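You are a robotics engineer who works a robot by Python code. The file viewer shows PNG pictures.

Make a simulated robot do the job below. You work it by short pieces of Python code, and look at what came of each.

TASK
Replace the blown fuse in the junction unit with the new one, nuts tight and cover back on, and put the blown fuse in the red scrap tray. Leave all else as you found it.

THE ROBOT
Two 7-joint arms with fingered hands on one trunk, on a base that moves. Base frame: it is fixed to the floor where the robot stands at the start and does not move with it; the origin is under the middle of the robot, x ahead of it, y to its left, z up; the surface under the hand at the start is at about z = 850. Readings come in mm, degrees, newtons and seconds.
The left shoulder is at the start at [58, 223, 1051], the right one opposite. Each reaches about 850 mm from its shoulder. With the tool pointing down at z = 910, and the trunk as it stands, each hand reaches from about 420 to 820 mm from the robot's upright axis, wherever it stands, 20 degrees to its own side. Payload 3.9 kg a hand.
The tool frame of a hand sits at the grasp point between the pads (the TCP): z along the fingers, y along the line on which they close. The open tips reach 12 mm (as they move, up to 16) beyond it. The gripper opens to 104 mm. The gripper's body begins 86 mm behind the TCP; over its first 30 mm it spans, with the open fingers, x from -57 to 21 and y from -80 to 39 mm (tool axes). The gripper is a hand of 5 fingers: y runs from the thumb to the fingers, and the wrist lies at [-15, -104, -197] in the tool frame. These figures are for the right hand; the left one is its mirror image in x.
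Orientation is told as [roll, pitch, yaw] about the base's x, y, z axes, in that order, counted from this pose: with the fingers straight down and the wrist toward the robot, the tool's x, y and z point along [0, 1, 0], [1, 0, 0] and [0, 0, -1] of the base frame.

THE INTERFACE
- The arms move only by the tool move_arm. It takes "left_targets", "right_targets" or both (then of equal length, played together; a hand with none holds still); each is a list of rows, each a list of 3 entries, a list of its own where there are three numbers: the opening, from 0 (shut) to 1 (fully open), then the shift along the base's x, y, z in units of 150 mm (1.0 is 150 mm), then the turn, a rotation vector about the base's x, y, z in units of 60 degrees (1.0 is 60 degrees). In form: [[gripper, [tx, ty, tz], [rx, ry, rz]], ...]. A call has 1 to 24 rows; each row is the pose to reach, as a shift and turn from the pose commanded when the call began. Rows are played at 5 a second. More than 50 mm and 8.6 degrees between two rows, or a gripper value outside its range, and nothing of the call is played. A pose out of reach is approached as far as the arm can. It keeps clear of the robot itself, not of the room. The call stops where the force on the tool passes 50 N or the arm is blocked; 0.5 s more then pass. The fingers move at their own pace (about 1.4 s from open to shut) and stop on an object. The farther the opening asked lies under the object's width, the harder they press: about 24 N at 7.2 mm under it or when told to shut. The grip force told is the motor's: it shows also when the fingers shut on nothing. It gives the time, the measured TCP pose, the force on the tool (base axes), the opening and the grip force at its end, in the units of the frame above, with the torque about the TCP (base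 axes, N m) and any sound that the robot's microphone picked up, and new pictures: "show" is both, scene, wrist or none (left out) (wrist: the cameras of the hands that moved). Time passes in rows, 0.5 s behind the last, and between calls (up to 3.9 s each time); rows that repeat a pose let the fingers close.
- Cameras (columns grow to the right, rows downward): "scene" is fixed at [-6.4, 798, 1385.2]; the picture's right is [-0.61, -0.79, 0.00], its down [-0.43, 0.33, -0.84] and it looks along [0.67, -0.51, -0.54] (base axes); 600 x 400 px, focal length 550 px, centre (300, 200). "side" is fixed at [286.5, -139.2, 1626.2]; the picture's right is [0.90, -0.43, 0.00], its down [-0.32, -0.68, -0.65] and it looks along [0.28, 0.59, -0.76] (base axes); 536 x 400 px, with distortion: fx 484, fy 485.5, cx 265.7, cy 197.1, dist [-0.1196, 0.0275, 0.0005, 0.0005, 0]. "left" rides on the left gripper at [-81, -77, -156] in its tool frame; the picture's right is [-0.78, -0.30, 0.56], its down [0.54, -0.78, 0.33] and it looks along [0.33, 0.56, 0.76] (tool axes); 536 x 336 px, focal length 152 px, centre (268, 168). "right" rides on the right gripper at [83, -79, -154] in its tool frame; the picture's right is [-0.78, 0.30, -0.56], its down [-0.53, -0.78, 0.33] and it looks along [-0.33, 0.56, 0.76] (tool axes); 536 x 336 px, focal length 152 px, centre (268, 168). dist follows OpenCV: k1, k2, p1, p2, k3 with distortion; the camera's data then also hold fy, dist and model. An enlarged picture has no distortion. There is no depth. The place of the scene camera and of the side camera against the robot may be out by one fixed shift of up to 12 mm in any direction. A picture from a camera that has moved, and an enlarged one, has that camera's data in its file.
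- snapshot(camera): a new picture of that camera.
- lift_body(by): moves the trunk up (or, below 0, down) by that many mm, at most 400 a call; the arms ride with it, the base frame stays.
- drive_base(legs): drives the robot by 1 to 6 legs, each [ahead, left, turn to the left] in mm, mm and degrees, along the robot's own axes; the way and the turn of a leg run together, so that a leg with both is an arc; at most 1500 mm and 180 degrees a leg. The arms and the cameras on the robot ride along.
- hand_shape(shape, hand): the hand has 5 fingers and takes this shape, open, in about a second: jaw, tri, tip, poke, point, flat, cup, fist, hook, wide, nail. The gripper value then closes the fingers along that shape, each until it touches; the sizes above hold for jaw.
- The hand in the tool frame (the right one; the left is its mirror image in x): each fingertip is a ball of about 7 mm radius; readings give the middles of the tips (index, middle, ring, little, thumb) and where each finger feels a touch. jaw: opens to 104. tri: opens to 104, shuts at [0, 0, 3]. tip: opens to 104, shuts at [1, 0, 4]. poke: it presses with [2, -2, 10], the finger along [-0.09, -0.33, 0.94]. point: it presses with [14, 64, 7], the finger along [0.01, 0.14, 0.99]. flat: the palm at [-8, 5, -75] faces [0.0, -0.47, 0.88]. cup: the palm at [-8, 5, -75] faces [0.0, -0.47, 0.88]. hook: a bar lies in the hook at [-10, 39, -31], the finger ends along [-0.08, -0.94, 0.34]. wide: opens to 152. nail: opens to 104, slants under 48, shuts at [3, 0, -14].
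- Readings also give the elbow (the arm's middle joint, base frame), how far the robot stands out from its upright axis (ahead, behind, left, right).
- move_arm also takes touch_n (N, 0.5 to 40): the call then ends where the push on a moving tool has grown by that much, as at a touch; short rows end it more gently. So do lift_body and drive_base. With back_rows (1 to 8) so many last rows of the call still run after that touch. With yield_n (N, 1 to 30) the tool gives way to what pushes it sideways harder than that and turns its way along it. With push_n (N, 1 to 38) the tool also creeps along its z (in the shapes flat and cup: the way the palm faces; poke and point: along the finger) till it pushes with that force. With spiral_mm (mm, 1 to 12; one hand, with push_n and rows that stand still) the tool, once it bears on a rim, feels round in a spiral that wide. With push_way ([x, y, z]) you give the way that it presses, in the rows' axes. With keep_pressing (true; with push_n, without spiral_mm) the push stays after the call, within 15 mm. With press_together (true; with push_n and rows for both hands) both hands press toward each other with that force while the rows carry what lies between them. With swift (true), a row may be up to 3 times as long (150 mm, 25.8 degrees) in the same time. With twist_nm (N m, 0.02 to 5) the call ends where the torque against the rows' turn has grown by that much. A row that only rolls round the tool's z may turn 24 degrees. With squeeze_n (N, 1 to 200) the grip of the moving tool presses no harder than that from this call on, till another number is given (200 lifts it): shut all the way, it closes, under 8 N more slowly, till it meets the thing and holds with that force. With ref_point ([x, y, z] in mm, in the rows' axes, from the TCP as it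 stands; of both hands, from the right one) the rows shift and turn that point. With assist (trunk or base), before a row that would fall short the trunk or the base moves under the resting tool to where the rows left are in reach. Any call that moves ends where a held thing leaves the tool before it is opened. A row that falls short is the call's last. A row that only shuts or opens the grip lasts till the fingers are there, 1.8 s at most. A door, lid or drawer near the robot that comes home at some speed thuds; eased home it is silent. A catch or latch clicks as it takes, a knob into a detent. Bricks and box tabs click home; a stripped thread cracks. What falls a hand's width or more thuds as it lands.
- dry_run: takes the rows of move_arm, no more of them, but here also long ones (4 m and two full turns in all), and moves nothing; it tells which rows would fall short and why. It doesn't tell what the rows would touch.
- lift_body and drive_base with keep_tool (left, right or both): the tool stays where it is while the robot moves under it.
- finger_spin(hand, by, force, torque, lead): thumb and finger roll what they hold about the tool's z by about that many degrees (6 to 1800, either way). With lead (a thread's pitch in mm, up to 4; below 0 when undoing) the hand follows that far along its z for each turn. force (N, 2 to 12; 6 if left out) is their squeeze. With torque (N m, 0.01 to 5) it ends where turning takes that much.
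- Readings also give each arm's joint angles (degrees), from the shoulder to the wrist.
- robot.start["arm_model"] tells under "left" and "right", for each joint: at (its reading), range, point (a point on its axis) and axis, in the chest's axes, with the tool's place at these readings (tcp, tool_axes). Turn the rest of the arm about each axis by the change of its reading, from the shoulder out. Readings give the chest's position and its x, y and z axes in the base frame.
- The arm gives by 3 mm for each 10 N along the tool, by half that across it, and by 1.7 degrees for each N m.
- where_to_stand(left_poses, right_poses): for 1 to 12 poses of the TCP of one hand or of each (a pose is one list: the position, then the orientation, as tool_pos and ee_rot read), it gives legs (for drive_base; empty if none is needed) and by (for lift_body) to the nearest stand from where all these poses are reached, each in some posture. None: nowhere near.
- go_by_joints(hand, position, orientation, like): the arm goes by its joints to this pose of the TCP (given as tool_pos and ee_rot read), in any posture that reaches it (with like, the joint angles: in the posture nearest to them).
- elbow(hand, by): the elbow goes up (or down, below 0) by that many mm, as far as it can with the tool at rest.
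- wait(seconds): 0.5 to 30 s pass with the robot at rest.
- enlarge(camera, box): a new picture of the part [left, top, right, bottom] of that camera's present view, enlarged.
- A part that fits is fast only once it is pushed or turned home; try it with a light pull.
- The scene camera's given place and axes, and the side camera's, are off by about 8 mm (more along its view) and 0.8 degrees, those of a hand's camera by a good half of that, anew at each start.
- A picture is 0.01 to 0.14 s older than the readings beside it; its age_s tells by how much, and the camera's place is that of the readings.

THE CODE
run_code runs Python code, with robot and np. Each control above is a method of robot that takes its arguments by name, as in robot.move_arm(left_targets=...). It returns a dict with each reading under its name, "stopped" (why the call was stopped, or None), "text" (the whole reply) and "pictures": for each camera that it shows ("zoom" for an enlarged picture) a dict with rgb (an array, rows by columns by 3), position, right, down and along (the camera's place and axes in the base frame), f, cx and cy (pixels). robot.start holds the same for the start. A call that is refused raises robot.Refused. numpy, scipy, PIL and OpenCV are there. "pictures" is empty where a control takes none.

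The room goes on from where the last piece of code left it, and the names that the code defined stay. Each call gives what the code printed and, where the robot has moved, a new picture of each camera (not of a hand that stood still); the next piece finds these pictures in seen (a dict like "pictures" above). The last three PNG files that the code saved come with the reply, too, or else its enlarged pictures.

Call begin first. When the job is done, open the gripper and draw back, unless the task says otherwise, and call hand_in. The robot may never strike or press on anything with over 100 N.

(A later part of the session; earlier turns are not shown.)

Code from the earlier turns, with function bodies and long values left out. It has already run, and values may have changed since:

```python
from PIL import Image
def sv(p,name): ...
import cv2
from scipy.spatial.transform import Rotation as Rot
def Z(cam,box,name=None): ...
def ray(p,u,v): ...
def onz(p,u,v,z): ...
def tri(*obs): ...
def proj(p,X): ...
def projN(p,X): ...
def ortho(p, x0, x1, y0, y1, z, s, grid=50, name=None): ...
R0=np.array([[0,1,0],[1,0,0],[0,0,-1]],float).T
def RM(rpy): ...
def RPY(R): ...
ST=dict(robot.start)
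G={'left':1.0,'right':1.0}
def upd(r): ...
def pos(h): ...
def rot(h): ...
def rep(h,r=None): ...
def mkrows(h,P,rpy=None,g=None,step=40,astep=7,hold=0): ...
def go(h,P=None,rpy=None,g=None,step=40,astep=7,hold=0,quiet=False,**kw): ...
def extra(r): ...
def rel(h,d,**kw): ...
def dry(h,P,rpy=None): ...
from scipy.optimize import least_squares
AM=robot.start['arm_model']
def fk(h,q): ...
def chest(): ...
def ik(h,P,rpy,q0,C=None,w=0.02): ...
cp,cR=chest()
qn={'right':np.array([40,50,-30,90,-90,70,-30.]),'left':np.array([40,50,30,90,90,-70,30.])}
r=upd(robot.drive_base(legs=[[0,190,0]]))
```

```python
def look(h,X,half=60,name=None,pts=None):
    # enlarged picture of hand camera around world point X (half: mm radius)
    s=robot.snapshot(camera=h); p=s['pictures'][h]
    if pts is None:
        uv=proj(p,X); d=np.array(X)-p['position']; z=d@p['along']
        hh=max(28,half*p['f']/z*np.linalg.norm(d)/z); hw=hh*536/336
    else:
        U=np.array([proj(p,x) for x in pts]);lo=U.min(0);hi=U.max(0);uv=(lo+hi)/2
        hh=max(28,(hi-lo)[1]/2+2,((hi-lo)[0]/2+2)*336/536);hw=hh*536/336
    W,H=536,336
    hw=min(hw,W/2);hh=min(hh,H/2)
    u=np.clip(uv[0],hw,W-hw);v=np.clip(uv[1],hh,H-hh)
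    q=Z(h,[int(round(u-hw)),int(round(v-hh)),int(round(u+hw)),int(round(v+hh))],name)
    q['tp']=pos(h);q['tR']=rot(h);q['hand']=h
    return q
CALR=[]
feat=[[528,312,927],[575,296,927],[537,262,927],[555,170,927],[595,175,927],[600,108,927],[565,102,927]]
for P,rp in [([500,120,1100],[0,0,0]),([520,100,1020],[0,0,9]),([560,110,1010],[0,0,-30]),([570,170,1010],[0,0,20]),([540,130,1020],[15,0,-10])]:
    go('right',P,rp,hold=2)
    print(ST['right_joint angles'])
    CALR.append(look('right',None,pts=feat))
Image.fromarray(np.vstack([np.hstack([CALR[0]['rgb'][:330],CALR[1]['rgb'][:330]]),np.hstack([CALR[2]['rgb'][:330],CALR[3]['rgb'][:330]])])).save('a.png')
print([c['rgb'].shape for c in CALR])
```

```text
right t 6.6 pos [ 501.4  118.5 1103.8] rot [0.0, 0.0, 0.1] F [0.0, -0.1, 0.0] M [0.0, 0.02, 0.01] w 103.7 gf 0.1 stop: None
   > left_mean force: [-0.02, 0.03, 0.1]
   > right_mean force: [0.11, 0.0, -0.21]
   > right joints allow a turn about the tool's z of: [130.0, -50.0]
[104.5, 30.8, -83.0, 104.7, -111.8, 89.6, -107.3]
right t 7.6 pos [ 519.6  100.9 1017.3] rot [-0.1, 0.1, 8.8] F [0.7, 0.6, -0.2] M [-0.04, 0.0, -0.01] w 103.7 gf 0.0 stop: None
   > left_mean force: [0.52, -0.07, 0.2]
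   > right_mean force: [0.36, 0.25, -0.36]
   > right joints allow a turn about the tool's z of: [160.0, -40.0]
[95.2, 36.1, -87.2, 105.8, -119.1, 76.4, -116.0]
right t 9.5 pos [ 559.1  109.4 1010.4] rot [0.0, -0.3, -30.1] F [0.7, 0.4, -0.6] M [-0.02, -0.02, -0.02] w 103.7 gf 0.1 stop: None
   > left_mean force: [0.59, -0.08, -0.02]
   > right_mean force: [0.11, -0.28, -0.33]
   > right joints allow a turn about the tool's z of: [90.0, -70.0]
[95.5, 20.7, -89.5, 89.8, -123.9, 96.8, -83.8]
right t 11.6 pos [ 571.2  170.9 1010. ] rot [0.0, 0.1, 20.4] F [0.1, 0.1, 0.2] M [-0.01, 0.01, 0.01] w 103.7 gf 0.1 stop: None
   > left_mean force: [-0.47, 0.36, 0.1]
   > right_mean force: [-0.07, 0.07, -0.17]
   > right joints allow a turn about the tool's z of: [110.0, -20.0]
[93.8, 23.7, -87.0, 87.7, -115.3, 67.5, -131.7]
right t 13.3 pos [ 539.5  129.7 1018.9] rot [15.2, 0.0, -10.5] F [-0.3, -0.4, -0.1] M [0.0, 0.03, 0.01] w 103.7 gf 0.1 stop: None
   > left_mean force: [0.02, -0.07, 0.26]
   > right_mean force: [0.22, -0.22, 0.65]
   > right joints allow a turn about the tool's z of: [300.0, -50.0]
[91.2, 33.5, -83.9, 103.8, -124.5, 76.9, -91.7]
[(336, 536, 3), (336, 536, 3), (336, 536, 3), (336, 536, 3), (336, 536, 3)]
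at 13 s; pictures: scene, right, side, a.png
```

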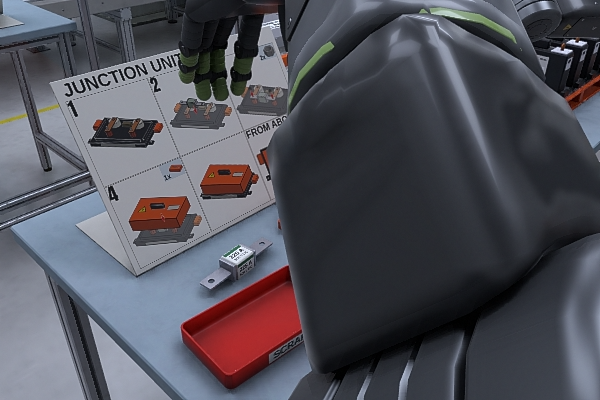

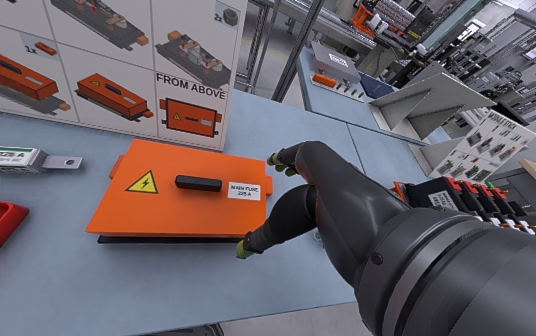

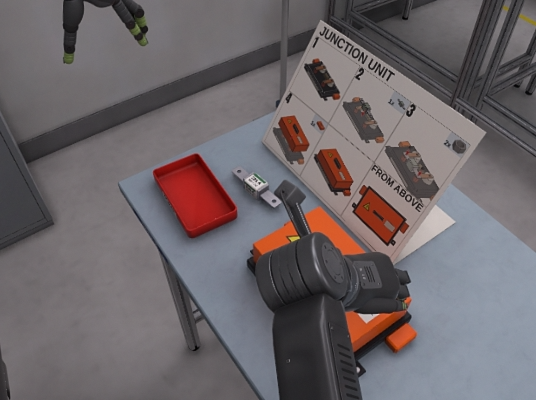

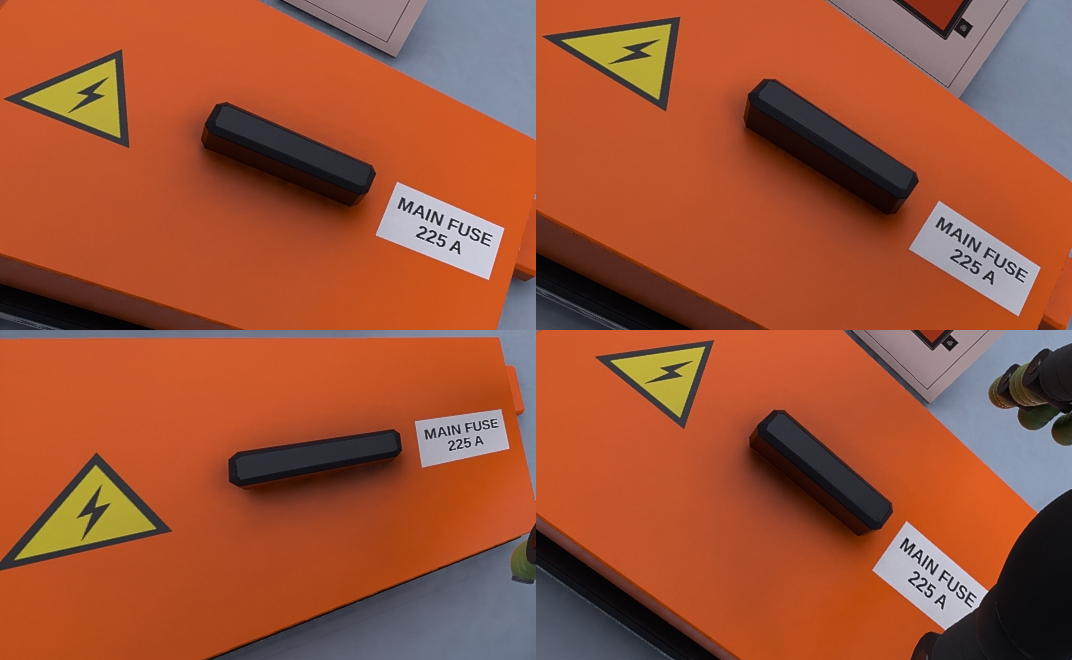

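```python
for P,rp in [([560,130,1000],[0,-15,-55]),([520,130,1010],[-15,0,0]),([560,130,1000],[0,-20,10]),([540,110,1000],[10,10,30]),([500,160,1060],[25,-10,-20])]:
    go('right',P,rp,hold=2,quiet=True); rep('right')
    CALR.append(look('right',None,pts=feat))
from scipy import ndimage as ndi
def polyfit_sub(score,n,near):
    m=(score>0).astype('u1');m=ndi.binary_fill_holes(m).astype('u1')
    cs,_=cv2.findContours(m,cv2.RETR_EXTERNAL,cv2.CHAIN_APPROX_NONE)
    cs=[c for c in cs if cv2.contourArea(c)>300]
    if not cs: return None
    c=min(cs,key=lambda c:np.linalg.norm(c[:,0].mean(0)-near))
    for e in np.linspace(1,20,40):
        ap=cv2.approxPolyDP(cv2.convexHull(c),e,True)[:,0].astype(float)
        if len(ap)<=n:break
    if len(ap)!=n or abs(cv2.contourArea(ap.astype('f4'))/cv2.contourArea(c)-1)>.08: return None
    L=[];cen=ap.mean(0)
    for i in range(n):
        a,b=ap[i],ap[(i+1)%n];t=(b-a)/np.linalg.norm(b-a);nn=np.array([-t[1],t[0]])
        if nn@(a-cen)<0:nn=-nn
        E=[]
        for s in np.linspace(.15,.85,25):
            o=a+(b-a)*s;ds=np.linspace(-2.5,3.5,25);xy=o+ds[:,None]*nn
            v=ndi.map_coordinates(score,[xy[:,1],xy[:,0]],order=1)
            k=np.where((v[:-1]>0)&(v[1:]<=0))[0]
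            if len(k): k=k[0];E.append(o+nn*(ds[k]+.25*v[k]/(v[k]-v[k+1])))
        if len(E)<10:return None
        vx,vy,x0,y0=cv2.fitLine(np.array(E,'f4'),cv2.DIST_HUBER,0,.01,.01).ravel();l=np.array([-vy,vx,vy*x0-vx*y0]);L.append(l)
        if np.abs(np.c_[E,np.ones(len(E))]@l).max()>1.5:return None
    out=[np.cross(L[i],L[(i+1)%n]) for i in range(n)]
    return np.array([o[:2]/o[2] for o in out])
ref=np.array([[530,305,927],[567,292,927],[537,271,927],[555,170,927],[585,175,927],[593,120,927],[563,115,927]],float)
def detect(p):
    im=p['rgb'].astype(float);ob=[]
    ye=im[...,1]-im[...,2];ye=np.minimum(im[...,1]-125,ye-40)
    wh=np.minimum(im[...,2]-115,im[...,0]-im[...,2]+22)
    for sc,idx in((ye,[0,1,2]),(wh,[3,4,5,6])):
        c=polyfit_sub(sc,len(idx),proj(p,ref[idx].mean(0)))
        if c is None: continue
        W=np.array([onz(p,*x,927) for x in c]);W0=W-W.mean(0)+ref[idx].mean(0)
        if np.linalg.norm(W.mean(0)-ref[idx].mean(0))>20: continue
        for x,w in zip(c,W0): ob.append((idx[int(np.argmin(np.linalg.norm(ref[idx]-w,axis=1)))],x))
    return ob
OBR=[detect(p) for p in CALR]
for p,o in zip(CALR,OBR): print([(i,onz(p,*x,927)[:2].round(1).tolist()) for i,x in sorted(o,key=lambda a:a[0])])
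```

```text
right t 15.7 pos [ 559.2  129.7 1001.2] rot [-0.1, -14.7, -54.8] F [0.1, 0.6, 0.1] M [-0.02, 0.01, 0.04] w 103.7 gf 0.1 stop: None
right t 18.1 pos [ 520.   131.  1010.6] rot [-15.2, 0.1, 0.1] F [0.1, 1.2, -0.4] M [0.05, 0.0, -0.03] w 103.7 gf 0.0 stop: None
right t 19.6 pos [559.6 127.3 998.7] rot [0.1, -19.9, 9.9] F [-0.4, 1.0, 0.2] M [-0.01, 0.01, -0.01] w 103.7 gf 0.1 stop: None
right t 21.5 pos [ 541.2  111.1 1000.5] rot [10.2, 9.9, 30.1] F [1.3, -0.4, -0.1] M [-0.01, 0.0, 0.02] w 103.7 gf 0.1 stop: None
right t 23.9 pos [ 500.9  159.9 1060.9] rot [24.8, -10.1, -20.1] F [-0.5, -0.6, -0.6] M [-0.01, 0.0, 0.02] w 103.7 gf 0.1 stop: None
[(0, [532.5, 310.9]), (1, [565.8, 298.6]), (2, [537.7, 277.2]), (3, [554.9, 172.8]), (4, [584.1, 177.4]), (5, [592.9, 119.4]), (6, [563.7, 114.8])]
[(0, [530.3, 308.4]), (1, [563.3, 296.3]), (2, [535.4, 275.0]), (3, [552.6, 171.4]), (4, [581.3, 175.9]), (5, [590.1, 118.4]), (6, [561.3, 114.0])]
[(0, [537.9, 312.4]), (1, [570.9, 300.4]), (2, [543.1, 279.1]), (3, [560.6, 175.5]), (4, [589.4, 180.1]), (5, [598.4, 122.7]), (6, [569.6, 118.2])]
[(0, [530.9, 309.0]), (1, [564.0, 296.9]), (2, [536.1, 275.7]), (3, [553.4, 172.2]), (4, [582.3, 176.8]), (5, [591.3, 118.3]), (6, [560.6, 125.1])]
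[(0, [533.8, 313.7]), (1, [567.3, 301.5]), (2, [539.1, 279.8]), (3, [556.9, 175.0]), (4, [585.9, 179.7]), (5, [595.0, 121.5]), (6, [565.9, 117.0])]
[(3, [566.3, 176.7]), (4, [594.8, 181.4]), (5, [603.8, 124.3]), (6, [575.1, 120.0])]
[(0, [529.9, 309.6]), (1, [562.7, 297.6]), (2, [535.0, 276.5]), (3, [552.1, 174.0]), (4, [580.6, 178.3]), (5, [589.5, 121.6]), (6, [560.7, 117.1])]
[(0, [530.4, 306.9]), (1, [562.9, 295.1]), (2, [535.5, 274.1]), (3, [552.6, 172.2]), (4, [580.8, 176.6]), (5, [589.5, 120.3]), (6, [561.2, 115.9])]
[(0, [529.8, 306.0]), (1, [563.4, 293.7]), (2, [535.1, 272.2]), (3, [552.4, 168.0]), (4, [581.7, 172.5]), (5, [590.6, 114.4]), (6, [561.5, 110.0])]
[(0, [533.1, 315.3]), (1, [566.5, 303.2]), (2, [538.4, 281.6]), (3, [556.1, 177.2]), (4, [585.1, 181.9]), (5, [594.2, 123.9]), (6, [565.0, 119.3])]
at 24 s; pictures: scene, right, side, 047_zoom.png, 050_zoom.png, 053_zoom.png
```

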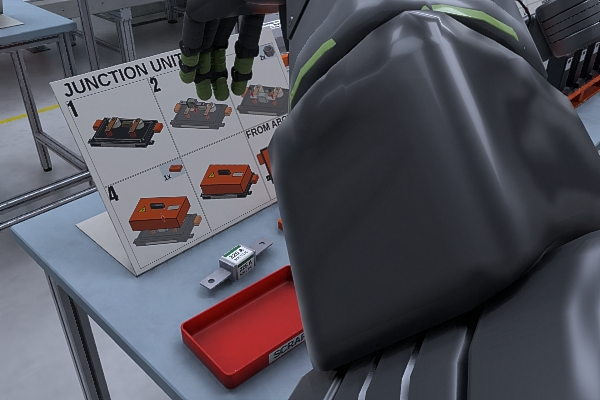

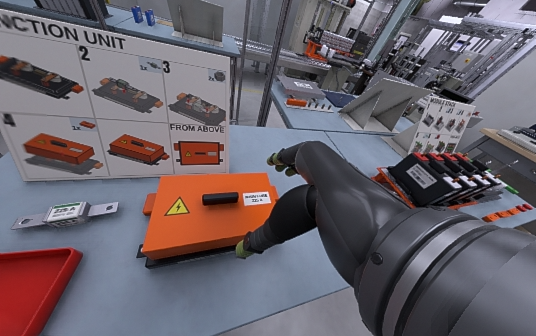

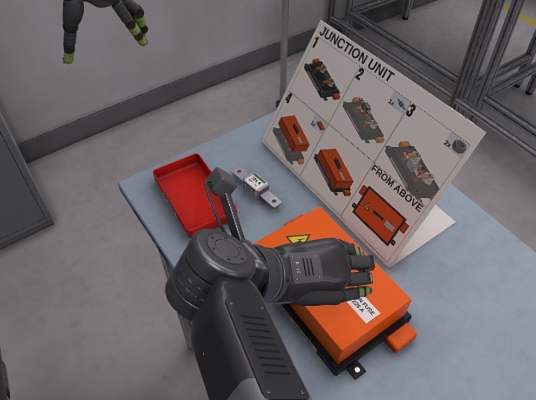

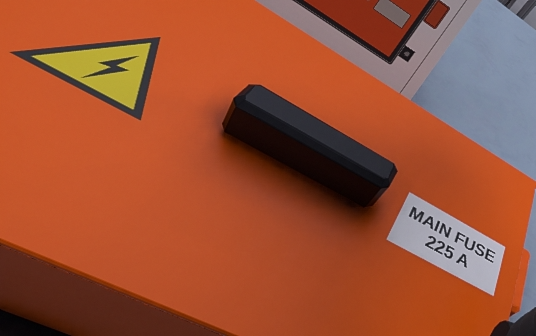

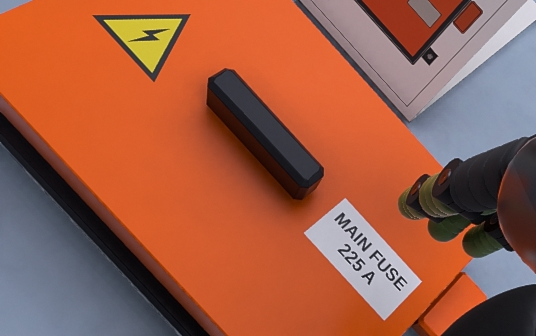

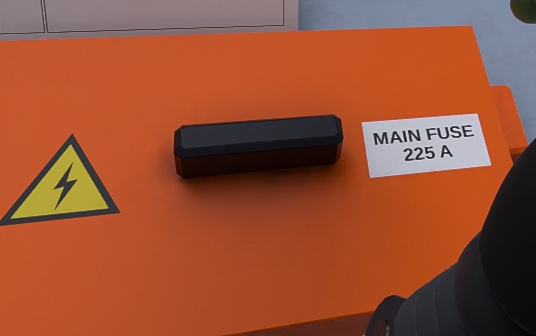

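```python
def corr(p,c):
    # c: 6-vector, translation & rotvec(deg) in camera axes
    Rc=np.array([p['right'],p['down'],p['along']],float).T
    U,_,Vt=np.linalg.svd(Rc);Rc=U@Vt
    q=dict(p);q['position']=np.array(p['position'],float)+Rc@c[:3]
    R2=Rc@Rot.from_rotvec(np.radians(c[3:6])).as_matrix()
    q['right'],q['down'],q['along']=R2.T
    return q
OBR[3]=[(i,x) for i,x in OBR[3] if i<5]
def calib(views,obs,ref,c0=np.zeros(6),pert=True):
    n=len(views)
    def f(x):
        c=x[:6];P=np.c_[x[7:7+2*len(ref)].reshape(-1,2),np.full(len(ref),x[6])];e=x[7+2*len(ref):].reshape(n,6)
        r=[]
        for k,(p,o) in enumerate(zip(views,obs)):
            q=corr(p,c+e[k]*pert)
            for i,uv in o: r+=list((proj(q,P[i])-uv)/0.5)
        return np.r_[r,(e/[.3,.3,.3,.07,.07,.07]).ravel(),c/[6,6,6,1,1,1]]
    s=least_squares(f,np.r_[c0,927,ref[:,:2].ravel(),np.zeros(6*n)])
    cov=np.linalg.inv(s.jac.T@s.jac);m=sum(len(o) for o in obs)*2
    with np.printoptions(precision=2):
        print('c',s.x[:7],'sd',np.sqrt(np.diag(cov))[:7],'rms px',np.sqrt(np.mean(s.fun[:m]**2))*.5)
        print(s.x[7:7+2*len(ref)].reshape(-1,2));print(s.x[7+2*len(ref):].reshape(n,6))
    return s.x
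xR=calib(CALR,OBR,ref)
CC={'right':xR[:6]}
for p in CALR[:4]:
    with np.printoptions(precision=3): print(p['tR'].T@(p['position']-p['tp']),p['tR'].T@p['along'],p['tR'].T@p['right'])
```

```text
c [  8.21  -2.75  -0.61   0.22   0.19  -0.32 924.32] sd [0.79 0.67 0.86 0.12 0.13 0.18 0.82] rms px 0.15278292277337727
[[538.87 308.47]
 [573.23 296.2 ]
 [544.44 274.03]
 [563.19 166.79]
 [593.08 171.65]
 [602.77 111.95]
 [572.75 107.18]]
[[-0.07  0.13 -0.39 -0.01 -0.08 -0.07]
 [ 0.15  0.02 -0.04  0.01  0.04 -0.03]
 [-0.07 -0.01 -0.1  -0.01 -0.03  0.02]
 [-0.05  0.21 -0.03 -0.05 -0.02 -0.03]
 [-0.04  0.12  0.41 -0.03  0.05  0.03]
 [-0.07  0.32 -0.11 -0.08 -0.02 -0.02]
 [ 0.09 -0.23  0.55  0.03  0.05  0.04]
 [-0.06 -0.13 -0.23  0.02 -0.04  0.03]
 [-0.03 -0.04 -0.04  0.02 -0.02 -0.03]
 [ 0.17 -0.39 -0.02  0.11  0.06  0.05]]
[  82.734  -76.756 -152.1  ] [-0.336  0.556  0.761] [-0.777  0.293 -0.557]
[  82.357  -77.74  -153.609] [-0.336  0.556  0.761] [-0.775  0.296 -0.558]
[  82.482  -77.646 -152.609] [-0.333  0.558  0.76 ] [-0.775  0.297 -0.558]
[  81.906  -77.353 -153.865] [-0.336  0.556  0.761] [-0.777  0.294 -0.558]
at 24 s; pictures: none, as the robot has not moved
```

```python
def draw(p,pts,name=None,col=(255,0,0),rad=None,im=None,sc=1):
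    if im is None: im=cv2.resize(p['rgb'],None,fx=sc,fy=sc,interpolation=cv2.INTER_CUBIC)
    for X in pts:
        uv=(proj(p,X)+.5)*sc-.5
        if not np.all(np.abs(uv)<5000): continue
        c=tuple(int(round(a*16)) for a in uv)
        cv2.circle(im,c,24,col,-1,cv2.LINE_AA,4)
        if rad: cv2.circle(im,c,int(16*sc*rad*p['f']/((np.array(X)-p['position'])@p['along'])),col,1,cv2.LINE_AA,4)
    if name: Image.fromarray(im).save(name)
    return im
def tips(h): return pos(h)+np.array(ST[h+'_fingertips'])@rot(h).T
go('right',[520,150,1040],[0,0,9],g=0.35,hold=5)
upd(robot.wait(seconds=0.5));rep('right')
p=look('right',pos('right'),half=45)
print(p['tR'].T@(p['position']-p['tp']))
im=draw(p,tips('right'),rad=7,sc=2);draw(corr(p,CC['right']),tips('right'),'a.png',col=(0,255,255),rad=7,im=im,sc=2);
```

```text
right t 26.1 pos [ 519.2  150.8 1039.3] rot [0.2, 0.2, 8.9] F [0.7, -0.3, 0.0] M [0.04, -0.02, 0.02] w 36.1 gf 0.1 stop: None
   > left_mean force: [0.01, -0.08, 0.19]
   > right_mean force: [-0.11, 0.01, -0.04]
   > right joints allow a turn about the tool's z of: [130.0, -40.0]
right t 26.6 pos [ 519.   150.9 1039.5] rot [0.3, 0.2, 8.8] F [-0.6, -0.6, 0.5] M [0.0, 0.0, -0.04] w 36.1 gf 0.0 stop: None
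[  83.6  -80.3 -154.3]
at 27 s; pictures: scene, right, side, a.png
```

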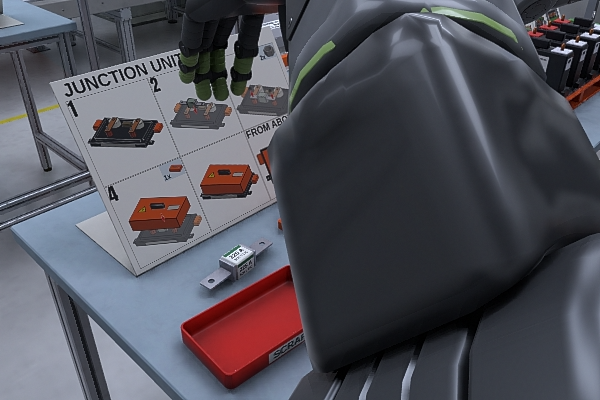

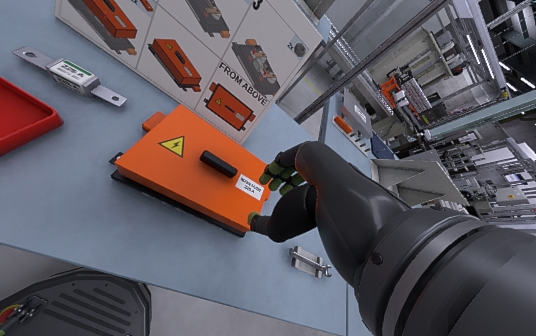

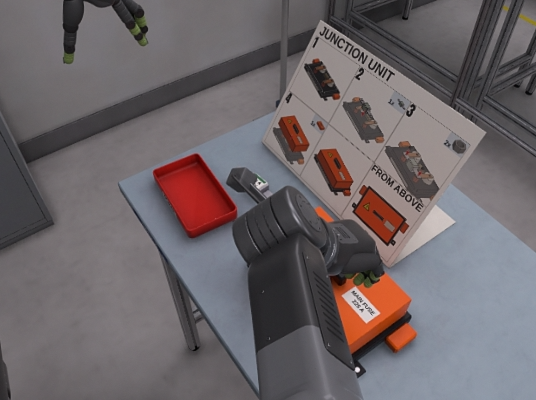

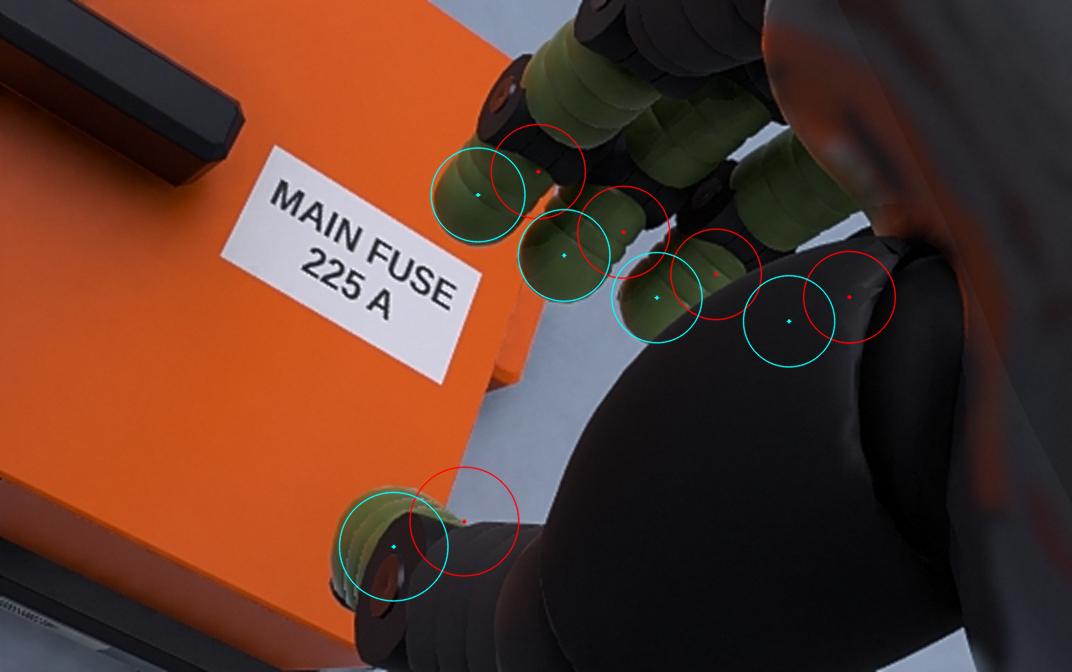

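```python
go('right',[480,-80,1100],[0,0,0],g=0.6)
CALL=[]
refc=np.c_[xR[7:21].reshape(-1,2),np.full(7,xR[6])]
for P,rp in [([480,380,1120],[0,0,-10]),([510,330,1030],[0,0,0]),([540,330,1020],[0,0,30]),([540,300,1020],[0,0,-30]),([520,320,1030],[-15,0,0]),([540,340,1020],[0,-15,-50]),([520,320,1030],[15,-5,10]),([500,330,1060],[-20,-15,20])]:
    go('left',P,rp,hold=3,quiet=True);rep('left');print(ST['left_joint angles'])
    CALL.append(look('left',None,pts=feat))
Image.fromarray(np.vstack([np.hstack([c['rgb'] for c in CALL[:2]]),np.hstack([c['rgb'] for c in CALL[2:4]])])).save('a.png')
ref=refc
OBL=[detect(p) for p in CALL]
for p,o in zip(CALL,OBL): print([(i,onz(p,*x,924.3)[:2].round(1).tolist()) for i,x in sorted(o,key=lambda a:a[0])])
```

```text
right t 29.2 pos [ 479.1  -81.  1098.6] rot [0.1, -0.2, 0.3] F [0.2, -0.4, 0.7] M [0.03, 0.0, 0.01] w 61.9 gf 0.1 stop: None
   > right joints allow a turn about the tool's z of: [320.0, -30.0]
left t 32.1 pos [ 481.3  380.  1120.9] rot [0.1, -0.1, -9.8] F [0.7, -0.1, -0.3] M [-0.03, -0.02, -0.02] w 103.6 gf 0.0 stop: None
[-30.3, 138.6, 42.5, 111.9, 97.1, -48.7, 52.6]
left t 33.5 pos [ 509.4  330.1 1028.6] rot [-0.3, -0.1, -0.6] F [-0.1, -0.4, 0.1] M [0.0, -0.01, -0.02] w 103.6 gf 0.1 stop: None
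[-52.1, 145.3, 53.5, 110.4, 74.2, -55.4, 80.5]
left t 34.8 pos [ 526.6  329.9 1025.8] rot [0.1, 0.1, 18.5] F [-0.2, -0.2, -1.5] M [-0.03, -0.01, -0.03] w 103.6 gf 0.0 stop: None
[-64.9, 147.0, 69.7, 104.7, 69.1, -77.8, 93.1]
left t 37.6 pos [ 539.9  300.9 1020.2] rot [0.0, -0.4, -29.9] F [0.0, 0.3, 0.0] M [0.01, -0.04, 0.0] w 103.6 gf 0.1 stop: None
[-62.5, 143.0, 62.3, 99.3, 86.4, -43.4, 36.9]
left t 39.3 pos [ 522.   320.5 1029.4] rot [-15.4, 0.5, -0.2] F [-0.8, 0.7, -1.0] M [0.01, 0.01, 0.04] w 103.6 gf 0.0 stop: None
[-56.4, 137.8, 56.9, 109.1, 76.0, -45.2, 80.0]
left t 41.6 pos [ 538.5  339.4 1020.1] rot [0.2, -15.2, -49.7] F [0.2, 0.6, -0.9] M [-0.02, 0.03, 0.03] w 103.6 gf 0.0 stop: None
[-62.2, 129.9, 56.3, 101.2, 114.6, -22.5, -13.5]
left t 44.1 pos [ 523.4  324.7 1027.5] rot [11.4, -5.4, -1.7] F [1.1, -0.2, -0.4] M [0.0, 0.0, 0.01] w 103.6 gf 0.0 stop: None
[-65.7, 146.8, 69.7, 109.7, 60.1, -75.7, 77.7]
left t 46.0 pos [ 499.9  329.4 1062.6] rot [-20.2, -15.0, 20.2] F [-0.1, 0.1, 0.1] M [0.02, -0.01, 0.01] w 103.6 gf 0.1 stop: None
[-55.9, 136.1, 60.3, 127.1, 45.7, -68.1, 121.3]
[(0, [532.2, 306.8]), (1, [567.9, 294.2]), (2, [538.2, 271.0]), (3, [557.7, 161.9]), (4, [588.7, 167.1]), (5, [598.9, 105.7]), (6, [567.8, 100.6])]
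[(0, [529.6, 307.3]), (1, [565.2, 294.9]), (2, [535.4, 271.8]), (3, [554.9, 162.6]), (4, [585.9, 167.8]), (5, [595.9, 106.5]), (6, [565.0, 101.4])]
[(0, [529.6, 305.7]), (1, [565.2, 293.3]), (2, [535.4, 270.0]), (3, [555.1, 160.3]), (4, [586.1, 165.5]), (5, [596.2, 104.2]), (6, [565.4, 99.1])]
[(0, [529.1, 313.0]), (1, [564.8, 300.4]), (2, [535.1, 277.4]), (3, [554.7, 167.5]), (4, [586.0, 172.8]), (5, [596.3, 110.8]), (6, [565.0, 105.8])]
[(0, [529.2, 307.5]), (1, [564.9, 295.1]), (2, [535.1, 271.9]), (3, [554.8, 162.4]), (4, [585.8, 167.6]), (5, [596.0, 106.2]), (6, [565.1, 101.0])]
[(0, [530.2, 312.7]), (1, [565.2, 300.4]), (2, [536.0, 277.6]), (3, [555.0, 170.5]), (4, [588.3, 161.3]), (5, [596.6, 111.4]), (6, [565.6, 106.2])]
[(0, [529.2, 307.7]), (1, [564.8, 295.2]), (2, [535.0, 272.2]), (3, [554.3, 163.1]), (4, [585.5, 168.3]), (5, [595.4, 107.0]), (6, [564.4, 102.0])]
[(0, [529.4, 305.6]), (1, [564.7, 293.2]), (2, [535.3, 270.3]), (3, [554.9, 161.5]), (4, [585.6, 166.6]), (5, [595.7, 105.7]), (6, [565.0, 100.6])]
at 46 s; pictures: scene, right, left, side, a.png
```

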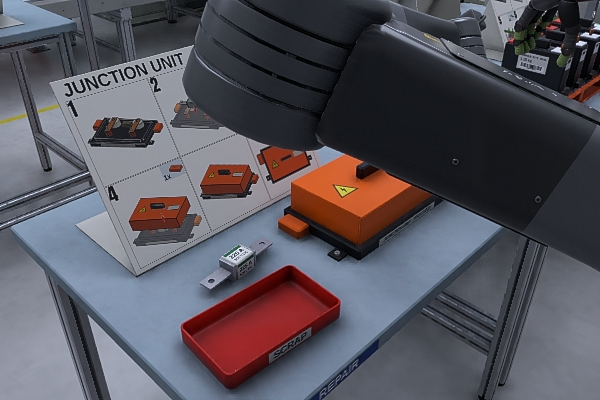

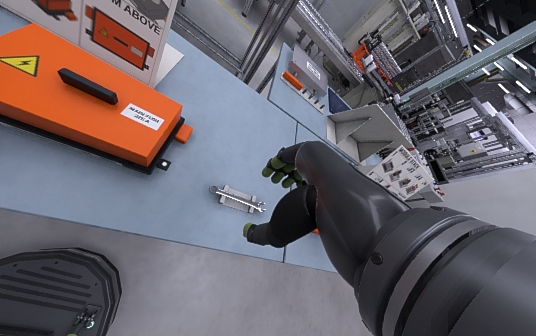

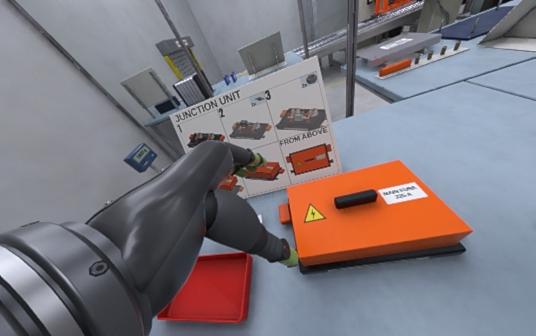

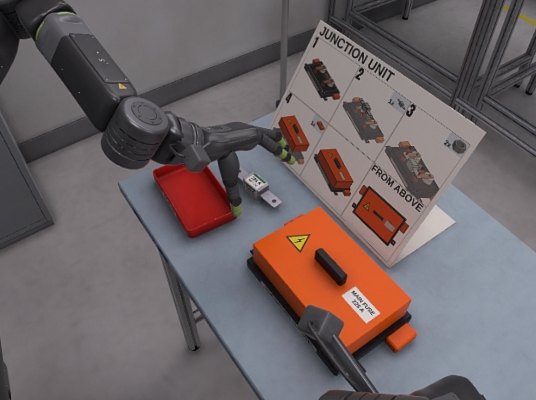

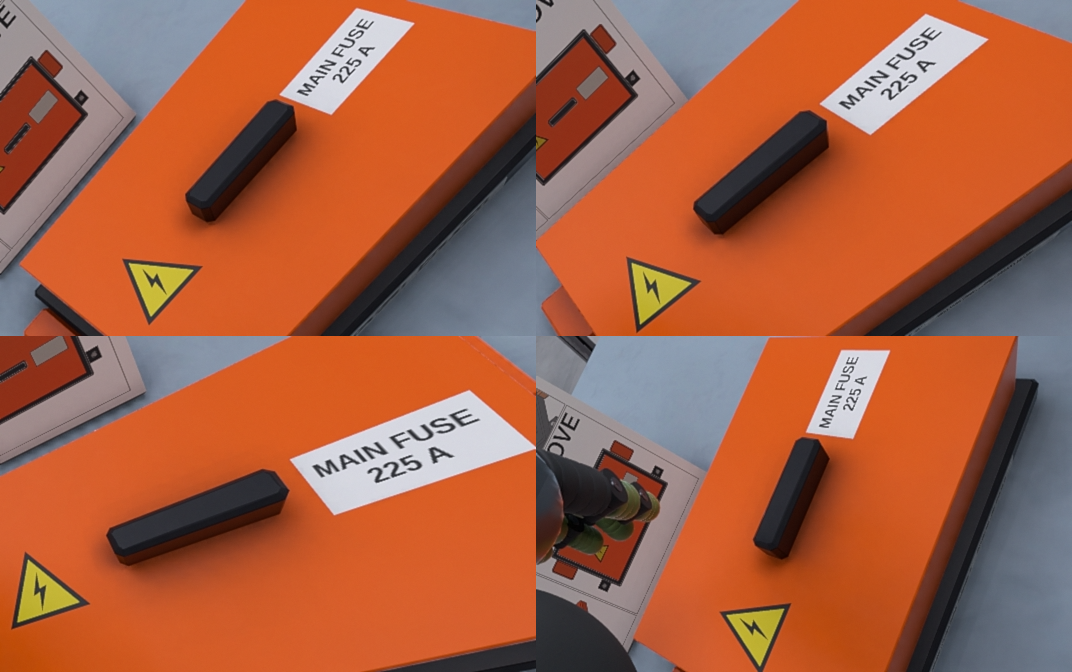

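```python
OBL[5]=[(i,x) for i,x in OBL[5] if i not in(3,4)]
xL=calib(CALL,OBL,refc); CC['left']=xL[:6]
go('left',[450,520,1130],[0,0,0],g=0.6)
print(ST['left_joint angles'],ST['left_elbow'])
print(ik('left',[450,520,1130],[0,0,0],np.array([95,40,87,100,115,-75,110.])))
print(ik('left',[450,520,1130],[0,0,0],np.array([65,40,50,100,115,-75,60.])))
```

```text
c [ -2.22  -4.56   9.65  -0.02   0.19   0.74 926.78] sd [1.02 0.8  1.08 0.16 0.16 0.23 1.  ] rms px 0.18724383905864847
[[535.74 308.93]
 [570.11 296.4 ]
 [540.99 274.27]
 [558.57 167.86]
 [588.66 172.58]
 [597.62 113.18]
 [567.64 108.49]]
[[ 0.12  0.39  0.04 -0.14  0.03  0.06]
 [-0.43 -0.01 -0.28  0.03 -0.04 -0.03]
 [ 0.11 -0.08  0.25  0.04 -0.01  0.04]
 [ 0.24 -0.36  0.18  0.07  0.04 -0.02]
 [-0.29  0.12 -0.08 -0.02 -0.05  0.03]
 [ 0.01  0.02 -0.05 -0.01 -0.02 -0.03]
 [-0.12 -0.06 -0.17  0.02  0.01 -0.03]
 [ 0.34 -0.03  0.13  0.02  0.05 -0.03]]
left t 48.5 pos [ 450.3  519.6 1129.2] rot [0.0, -0.1, 0.0] F [-0.2, 0.4, 0.3] M [-0.02, 0.0, -0.01] w 62.3 gf 0.0 stop: None
   > left joints allow a turn about the tool's z of: [150.0, -120.0]
[-33.4, 110.9, 54.3, 114.3, 87.7, -69.9, 43.7] [106.1, 717.9, 1278.3]
(array([107.4,  72. , -79.2, 114. ,  80. , -83.6,  41.9]), np.float64(0.0014775684708906096), np.float64(29.99714925386874), array([ 134.4,  720.9, 1214.4]))
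(array([107.4,  72. , -79.2, 114. ,  80. , -83.6,  41.9]), np.float64(0.0014775015311162892), np.float64(29.997149338203016), array([ 134.4,  720.9, 1214.4]))
at 49 s; pictures: scene, left, side
```

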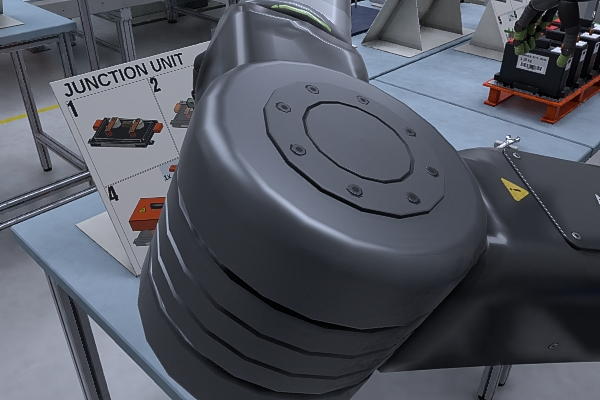

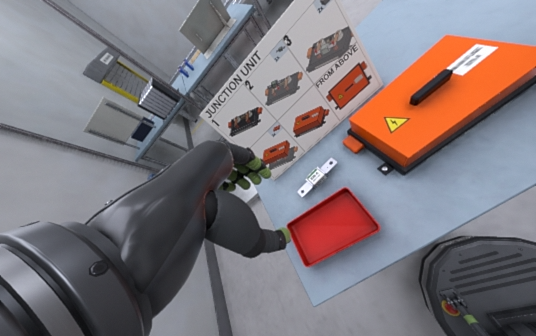

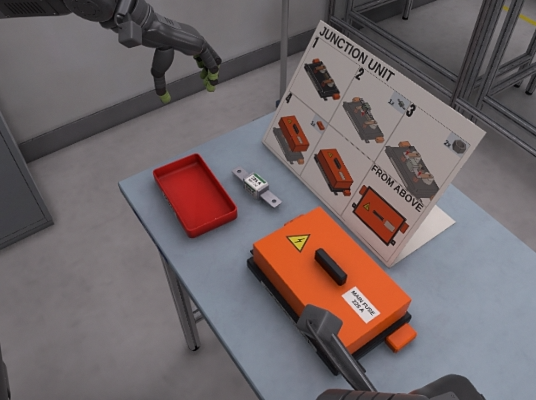

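```python
r=upd(robot.go_by_joints(hand='left',position=[450,520,1130],orientation=[0,0,0],like=[107,72,-79,114,80,-84,42]));rep('left');print(ST['left_joint angles'],ST['left_elbow'])
CR=[corr(p,CC['right']) for p in CALR]
ims=[]
for z in (944,948):
    ims.append(np.hstack([ortho(CR[k],540,600,170,260,z,4,10) for k in (1,2,9)]))
Image.fromarray(np.vstack(ims)).save('a.png')
```

```text
left t 53.9 pos [ 450.3  520.4 1129.3] rot [-0.1, 0.0, 0.0] F [0.0, -0.5, -2.0] M [-0.02, 0.0, -0.02] w 62.3 gf 0.2 stop: None
[101.8, 71.5, -72.2, 114.0, 79.0, -85.9, 41.5] [140.0, 719.7, 1202.0]
at 54 s; pictures: scene, side, a.png
```

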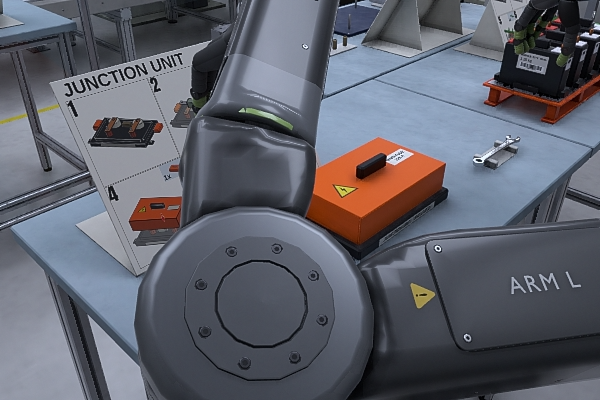

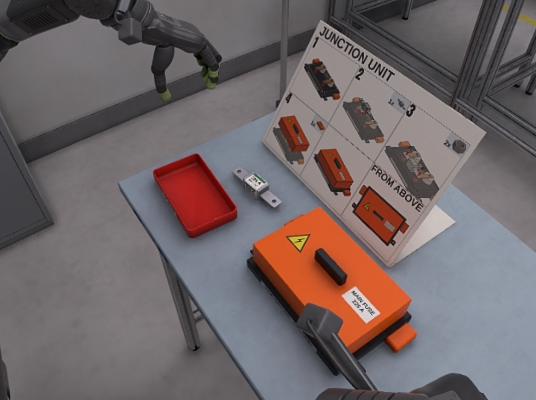

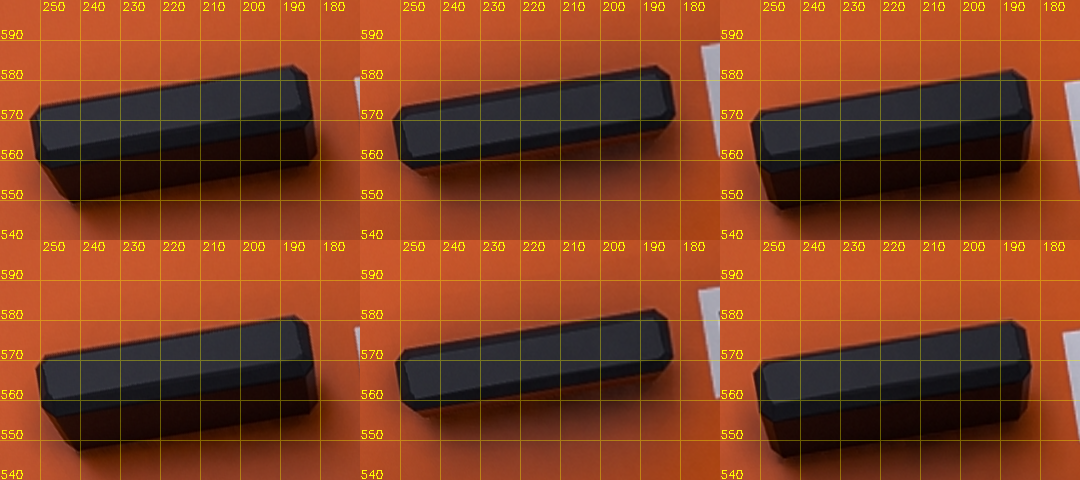

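```python
def lk(h,X,half=60,name=None,pts=None):
    return corr(look(h,X,half,name,pts),CC[h])
def settle(h,P,rpy,n=2,tol=0.5,**kw):
    for i in range(n):
        r=go(h,P,rpy,hold=2,quiet=True,**kw)
        if r['stopped'] or np.linalg.norm(pos(h)-P)<tol:break
    rep(h);return r
go('right',[540,150,1030],[0,0,9],g=0.38)
settle('right',np.array([571.8,216.8,975]),[0,0,9.1])
print(ST['right_fingertips'],ST['right_joint angles'])
p=lk('right',[572,217,945],half=50)
draw(p,[[571.8,216.8,944],[571.8,216.8,924]],'a.png',sc=2);
```

```text
right t 56.3 pos [ 538.2  153.2 1035.4] rot [0.1, 0.3, 9.1] F [0.1, 0.0, -0.9] M [-0.01, 0.0, 0.04] w 37.7 gf 0.1 stop: None
   > right joints allow a turn about the tool's z of: [120.0, -40.0]
right t 58.4 pos [573.6 215.8 975.2] rot [-0.3, -0.2, 9.2] F [-0.1, -0.4, -0.6] M [0.0, 0.01, 0.03] w 37.7 gf 0.1 stop: None
[[5.8, 26.7, 4.5], [-10.6, 27.4, 3.7], [-27.2, 28.2, 0.8], [-42.5, 29.4, -11.9], [-0.4, -26.8, 3.6]] [104.9, 12.0, -109.7, 83.0, -111.6, 58.8, -107.4]
at 58 s; pictures: scene, right, side, a.png
```

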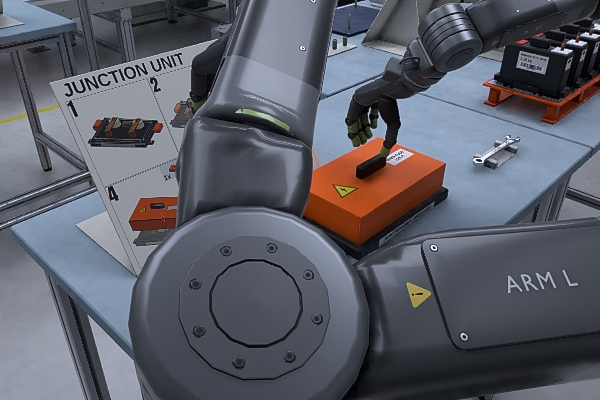

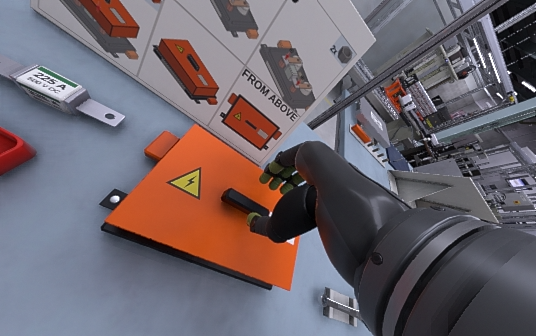

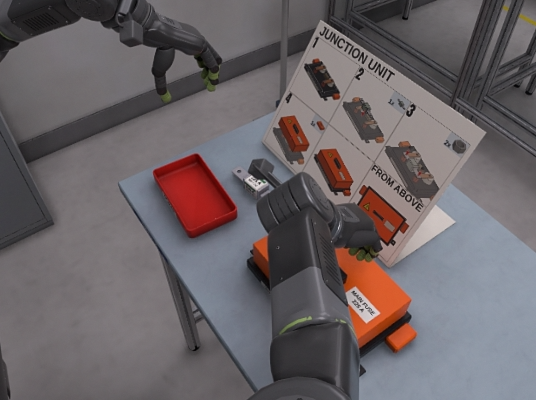

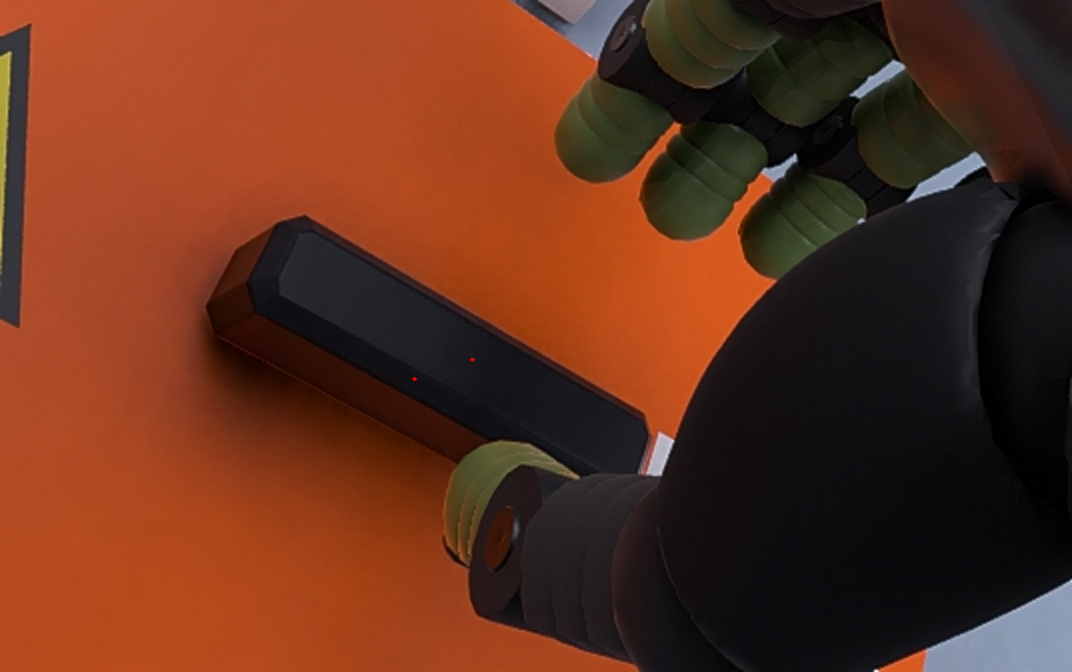

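```python
def W(s=0.5):
    return upd(robot.wait(seconds=s))
def settle(h,P,rpy,n=2,tol=0.6,**kw):
    P=np.array(P,float)
    for i in range(n):
        r=go(h,P,rpy,hold=2,quiet=True,**kw)
        if r['stopped']: rep(h);extra(r);return r
        W()
        if np.linalg.norm(pos(h)-P)<tol:break
    rep(h);return r
def grip(h,g,n=3,**kw):
    r=upd(robot.move_arm(**{h+'_targets':[[float(g),[0,0,0],[0,0,0]]]*n},**kw));G[h]=g;rep(h);extra(r);return r
W()
settle('right',[571.8,216.8,955],[0,0,9.1])
go('right',[571.8,216.8,939],[0,0,9.1],step=4,touch_n=4,hold=2)
W();rep('right');PRE_COVER=(pos('right'),ST['right_ee_rot'])
grip('right',0.0,n=4)
print(ST['right_fingertips'])
p=lk('right',[572,217,940],half=50,name='a.png')
```

```text
right t 61.4 pos [573.9 215.7 955.1] rot [0.3, -0.4, 8.7] F [0.0, -0.4, 0.1] M [0.01, 0.01, -0.01] w 37.7 gf 0.1 stop: None
right t 63.0 pos [572.4 216.4 939.3] rot [-0.3, 0.0, 9.2] F [0.7, 0.3, 0.0] M [0.0, 0.02, 0.01] w 37.7 gf 0.1 stop: None
   > left_mean force: [0.36, -0.08, 0.33]
   > right_mean force: [-0.14, 0.14, 0.1]
   > right joints allow a turn about the tool's z of: [90.0, -40.0]
right t 63.5 pos [572.3 216.6 939.2] rot [-0.3, 0.0, 9.2] F [-0.1, -0.6, 1.1] M [0.0, -0.01, -0.02] w 37.7 gf 0.2 stop: None
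right t 65.6 pos [572.5 215.3 938.2] rot [-0.4, 0.2, 9.3] F [1.7, -1.3, 1.1] M [-0.01, -0.05, 0.05] w 5.2 gf 23.8 stop: None
   > left_mean force: [0.0, 0.01, -0.06]
   > right_mean force: [0.84, -0.16, 0.29]
   > right_touch: [[10.0, 4.6, 4.1], [-10.8, 2.9, 4.9], [-27.4, 4.5, 0.6], -, [0.8, -12.1, 2.7]]
   > right joints allow a turn about the tool's z of: [90.0, -40.0]
[[9.7, 8.7, 4.2], [-11.0, 8.5, 3.2], [-28.5, 8.6, 1.0], [-43.0, 3.6, -12.3], [0.7, -17.3, 3.0]]
at 66 s; pictures: scene, right, side, a.png
```

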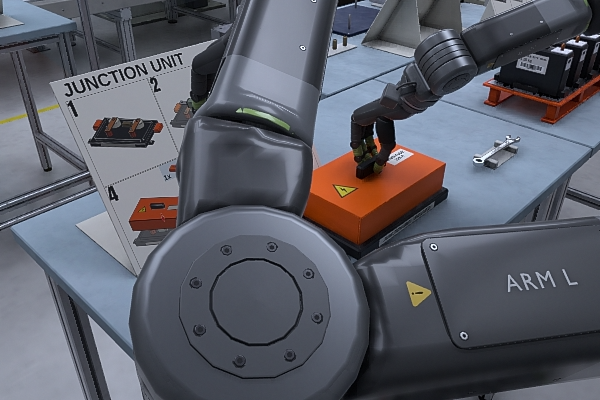

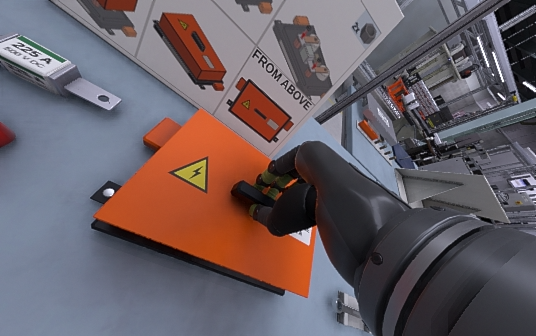

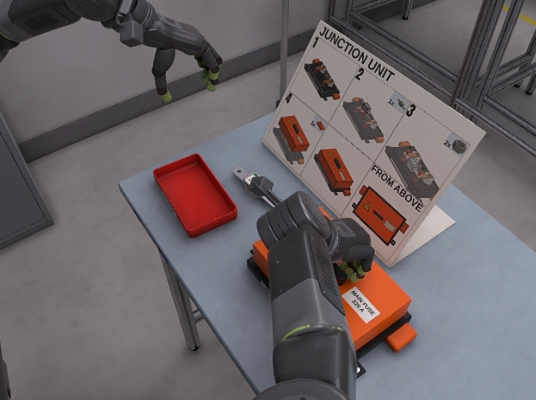

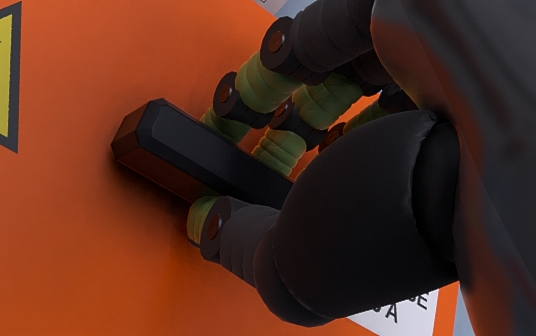

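```python
W();rep('right');GR_COVER=(pos('right'),ST['right_ee_rot'])
q=lk('right',refc[:3].mean(0),half=40,name='a.png')
ref=refc
print([(i,onz(q,*x,924.3).round(1).tolist()) for i,x in sorted(detect(q),key=lambda a:a[0])],refc[:3])
p0=seen['right']
Z('scene',[340,130,460,250],'b.png');
```

```text
right t 66.1 pos [572.5 215.4 938.2] rot [-0.4, 0.1, 9.2] F [2.6, -1.5, 0.2] M [-0.02, -0.02, 0.01] w 5.0 gf 23.9 stop: None
[(0, [539.1, 310.4, 924.3]), (1, [573.6, 298.0, 924.3]), (2, [544.7, 275.7, 924.3])] [[538.9 308.5 924.3]
 [573.2 296.2 924.3]
 [544.4 274.  924.3]]
at 66 s; pictures: scene, side, a.png, b.png
```

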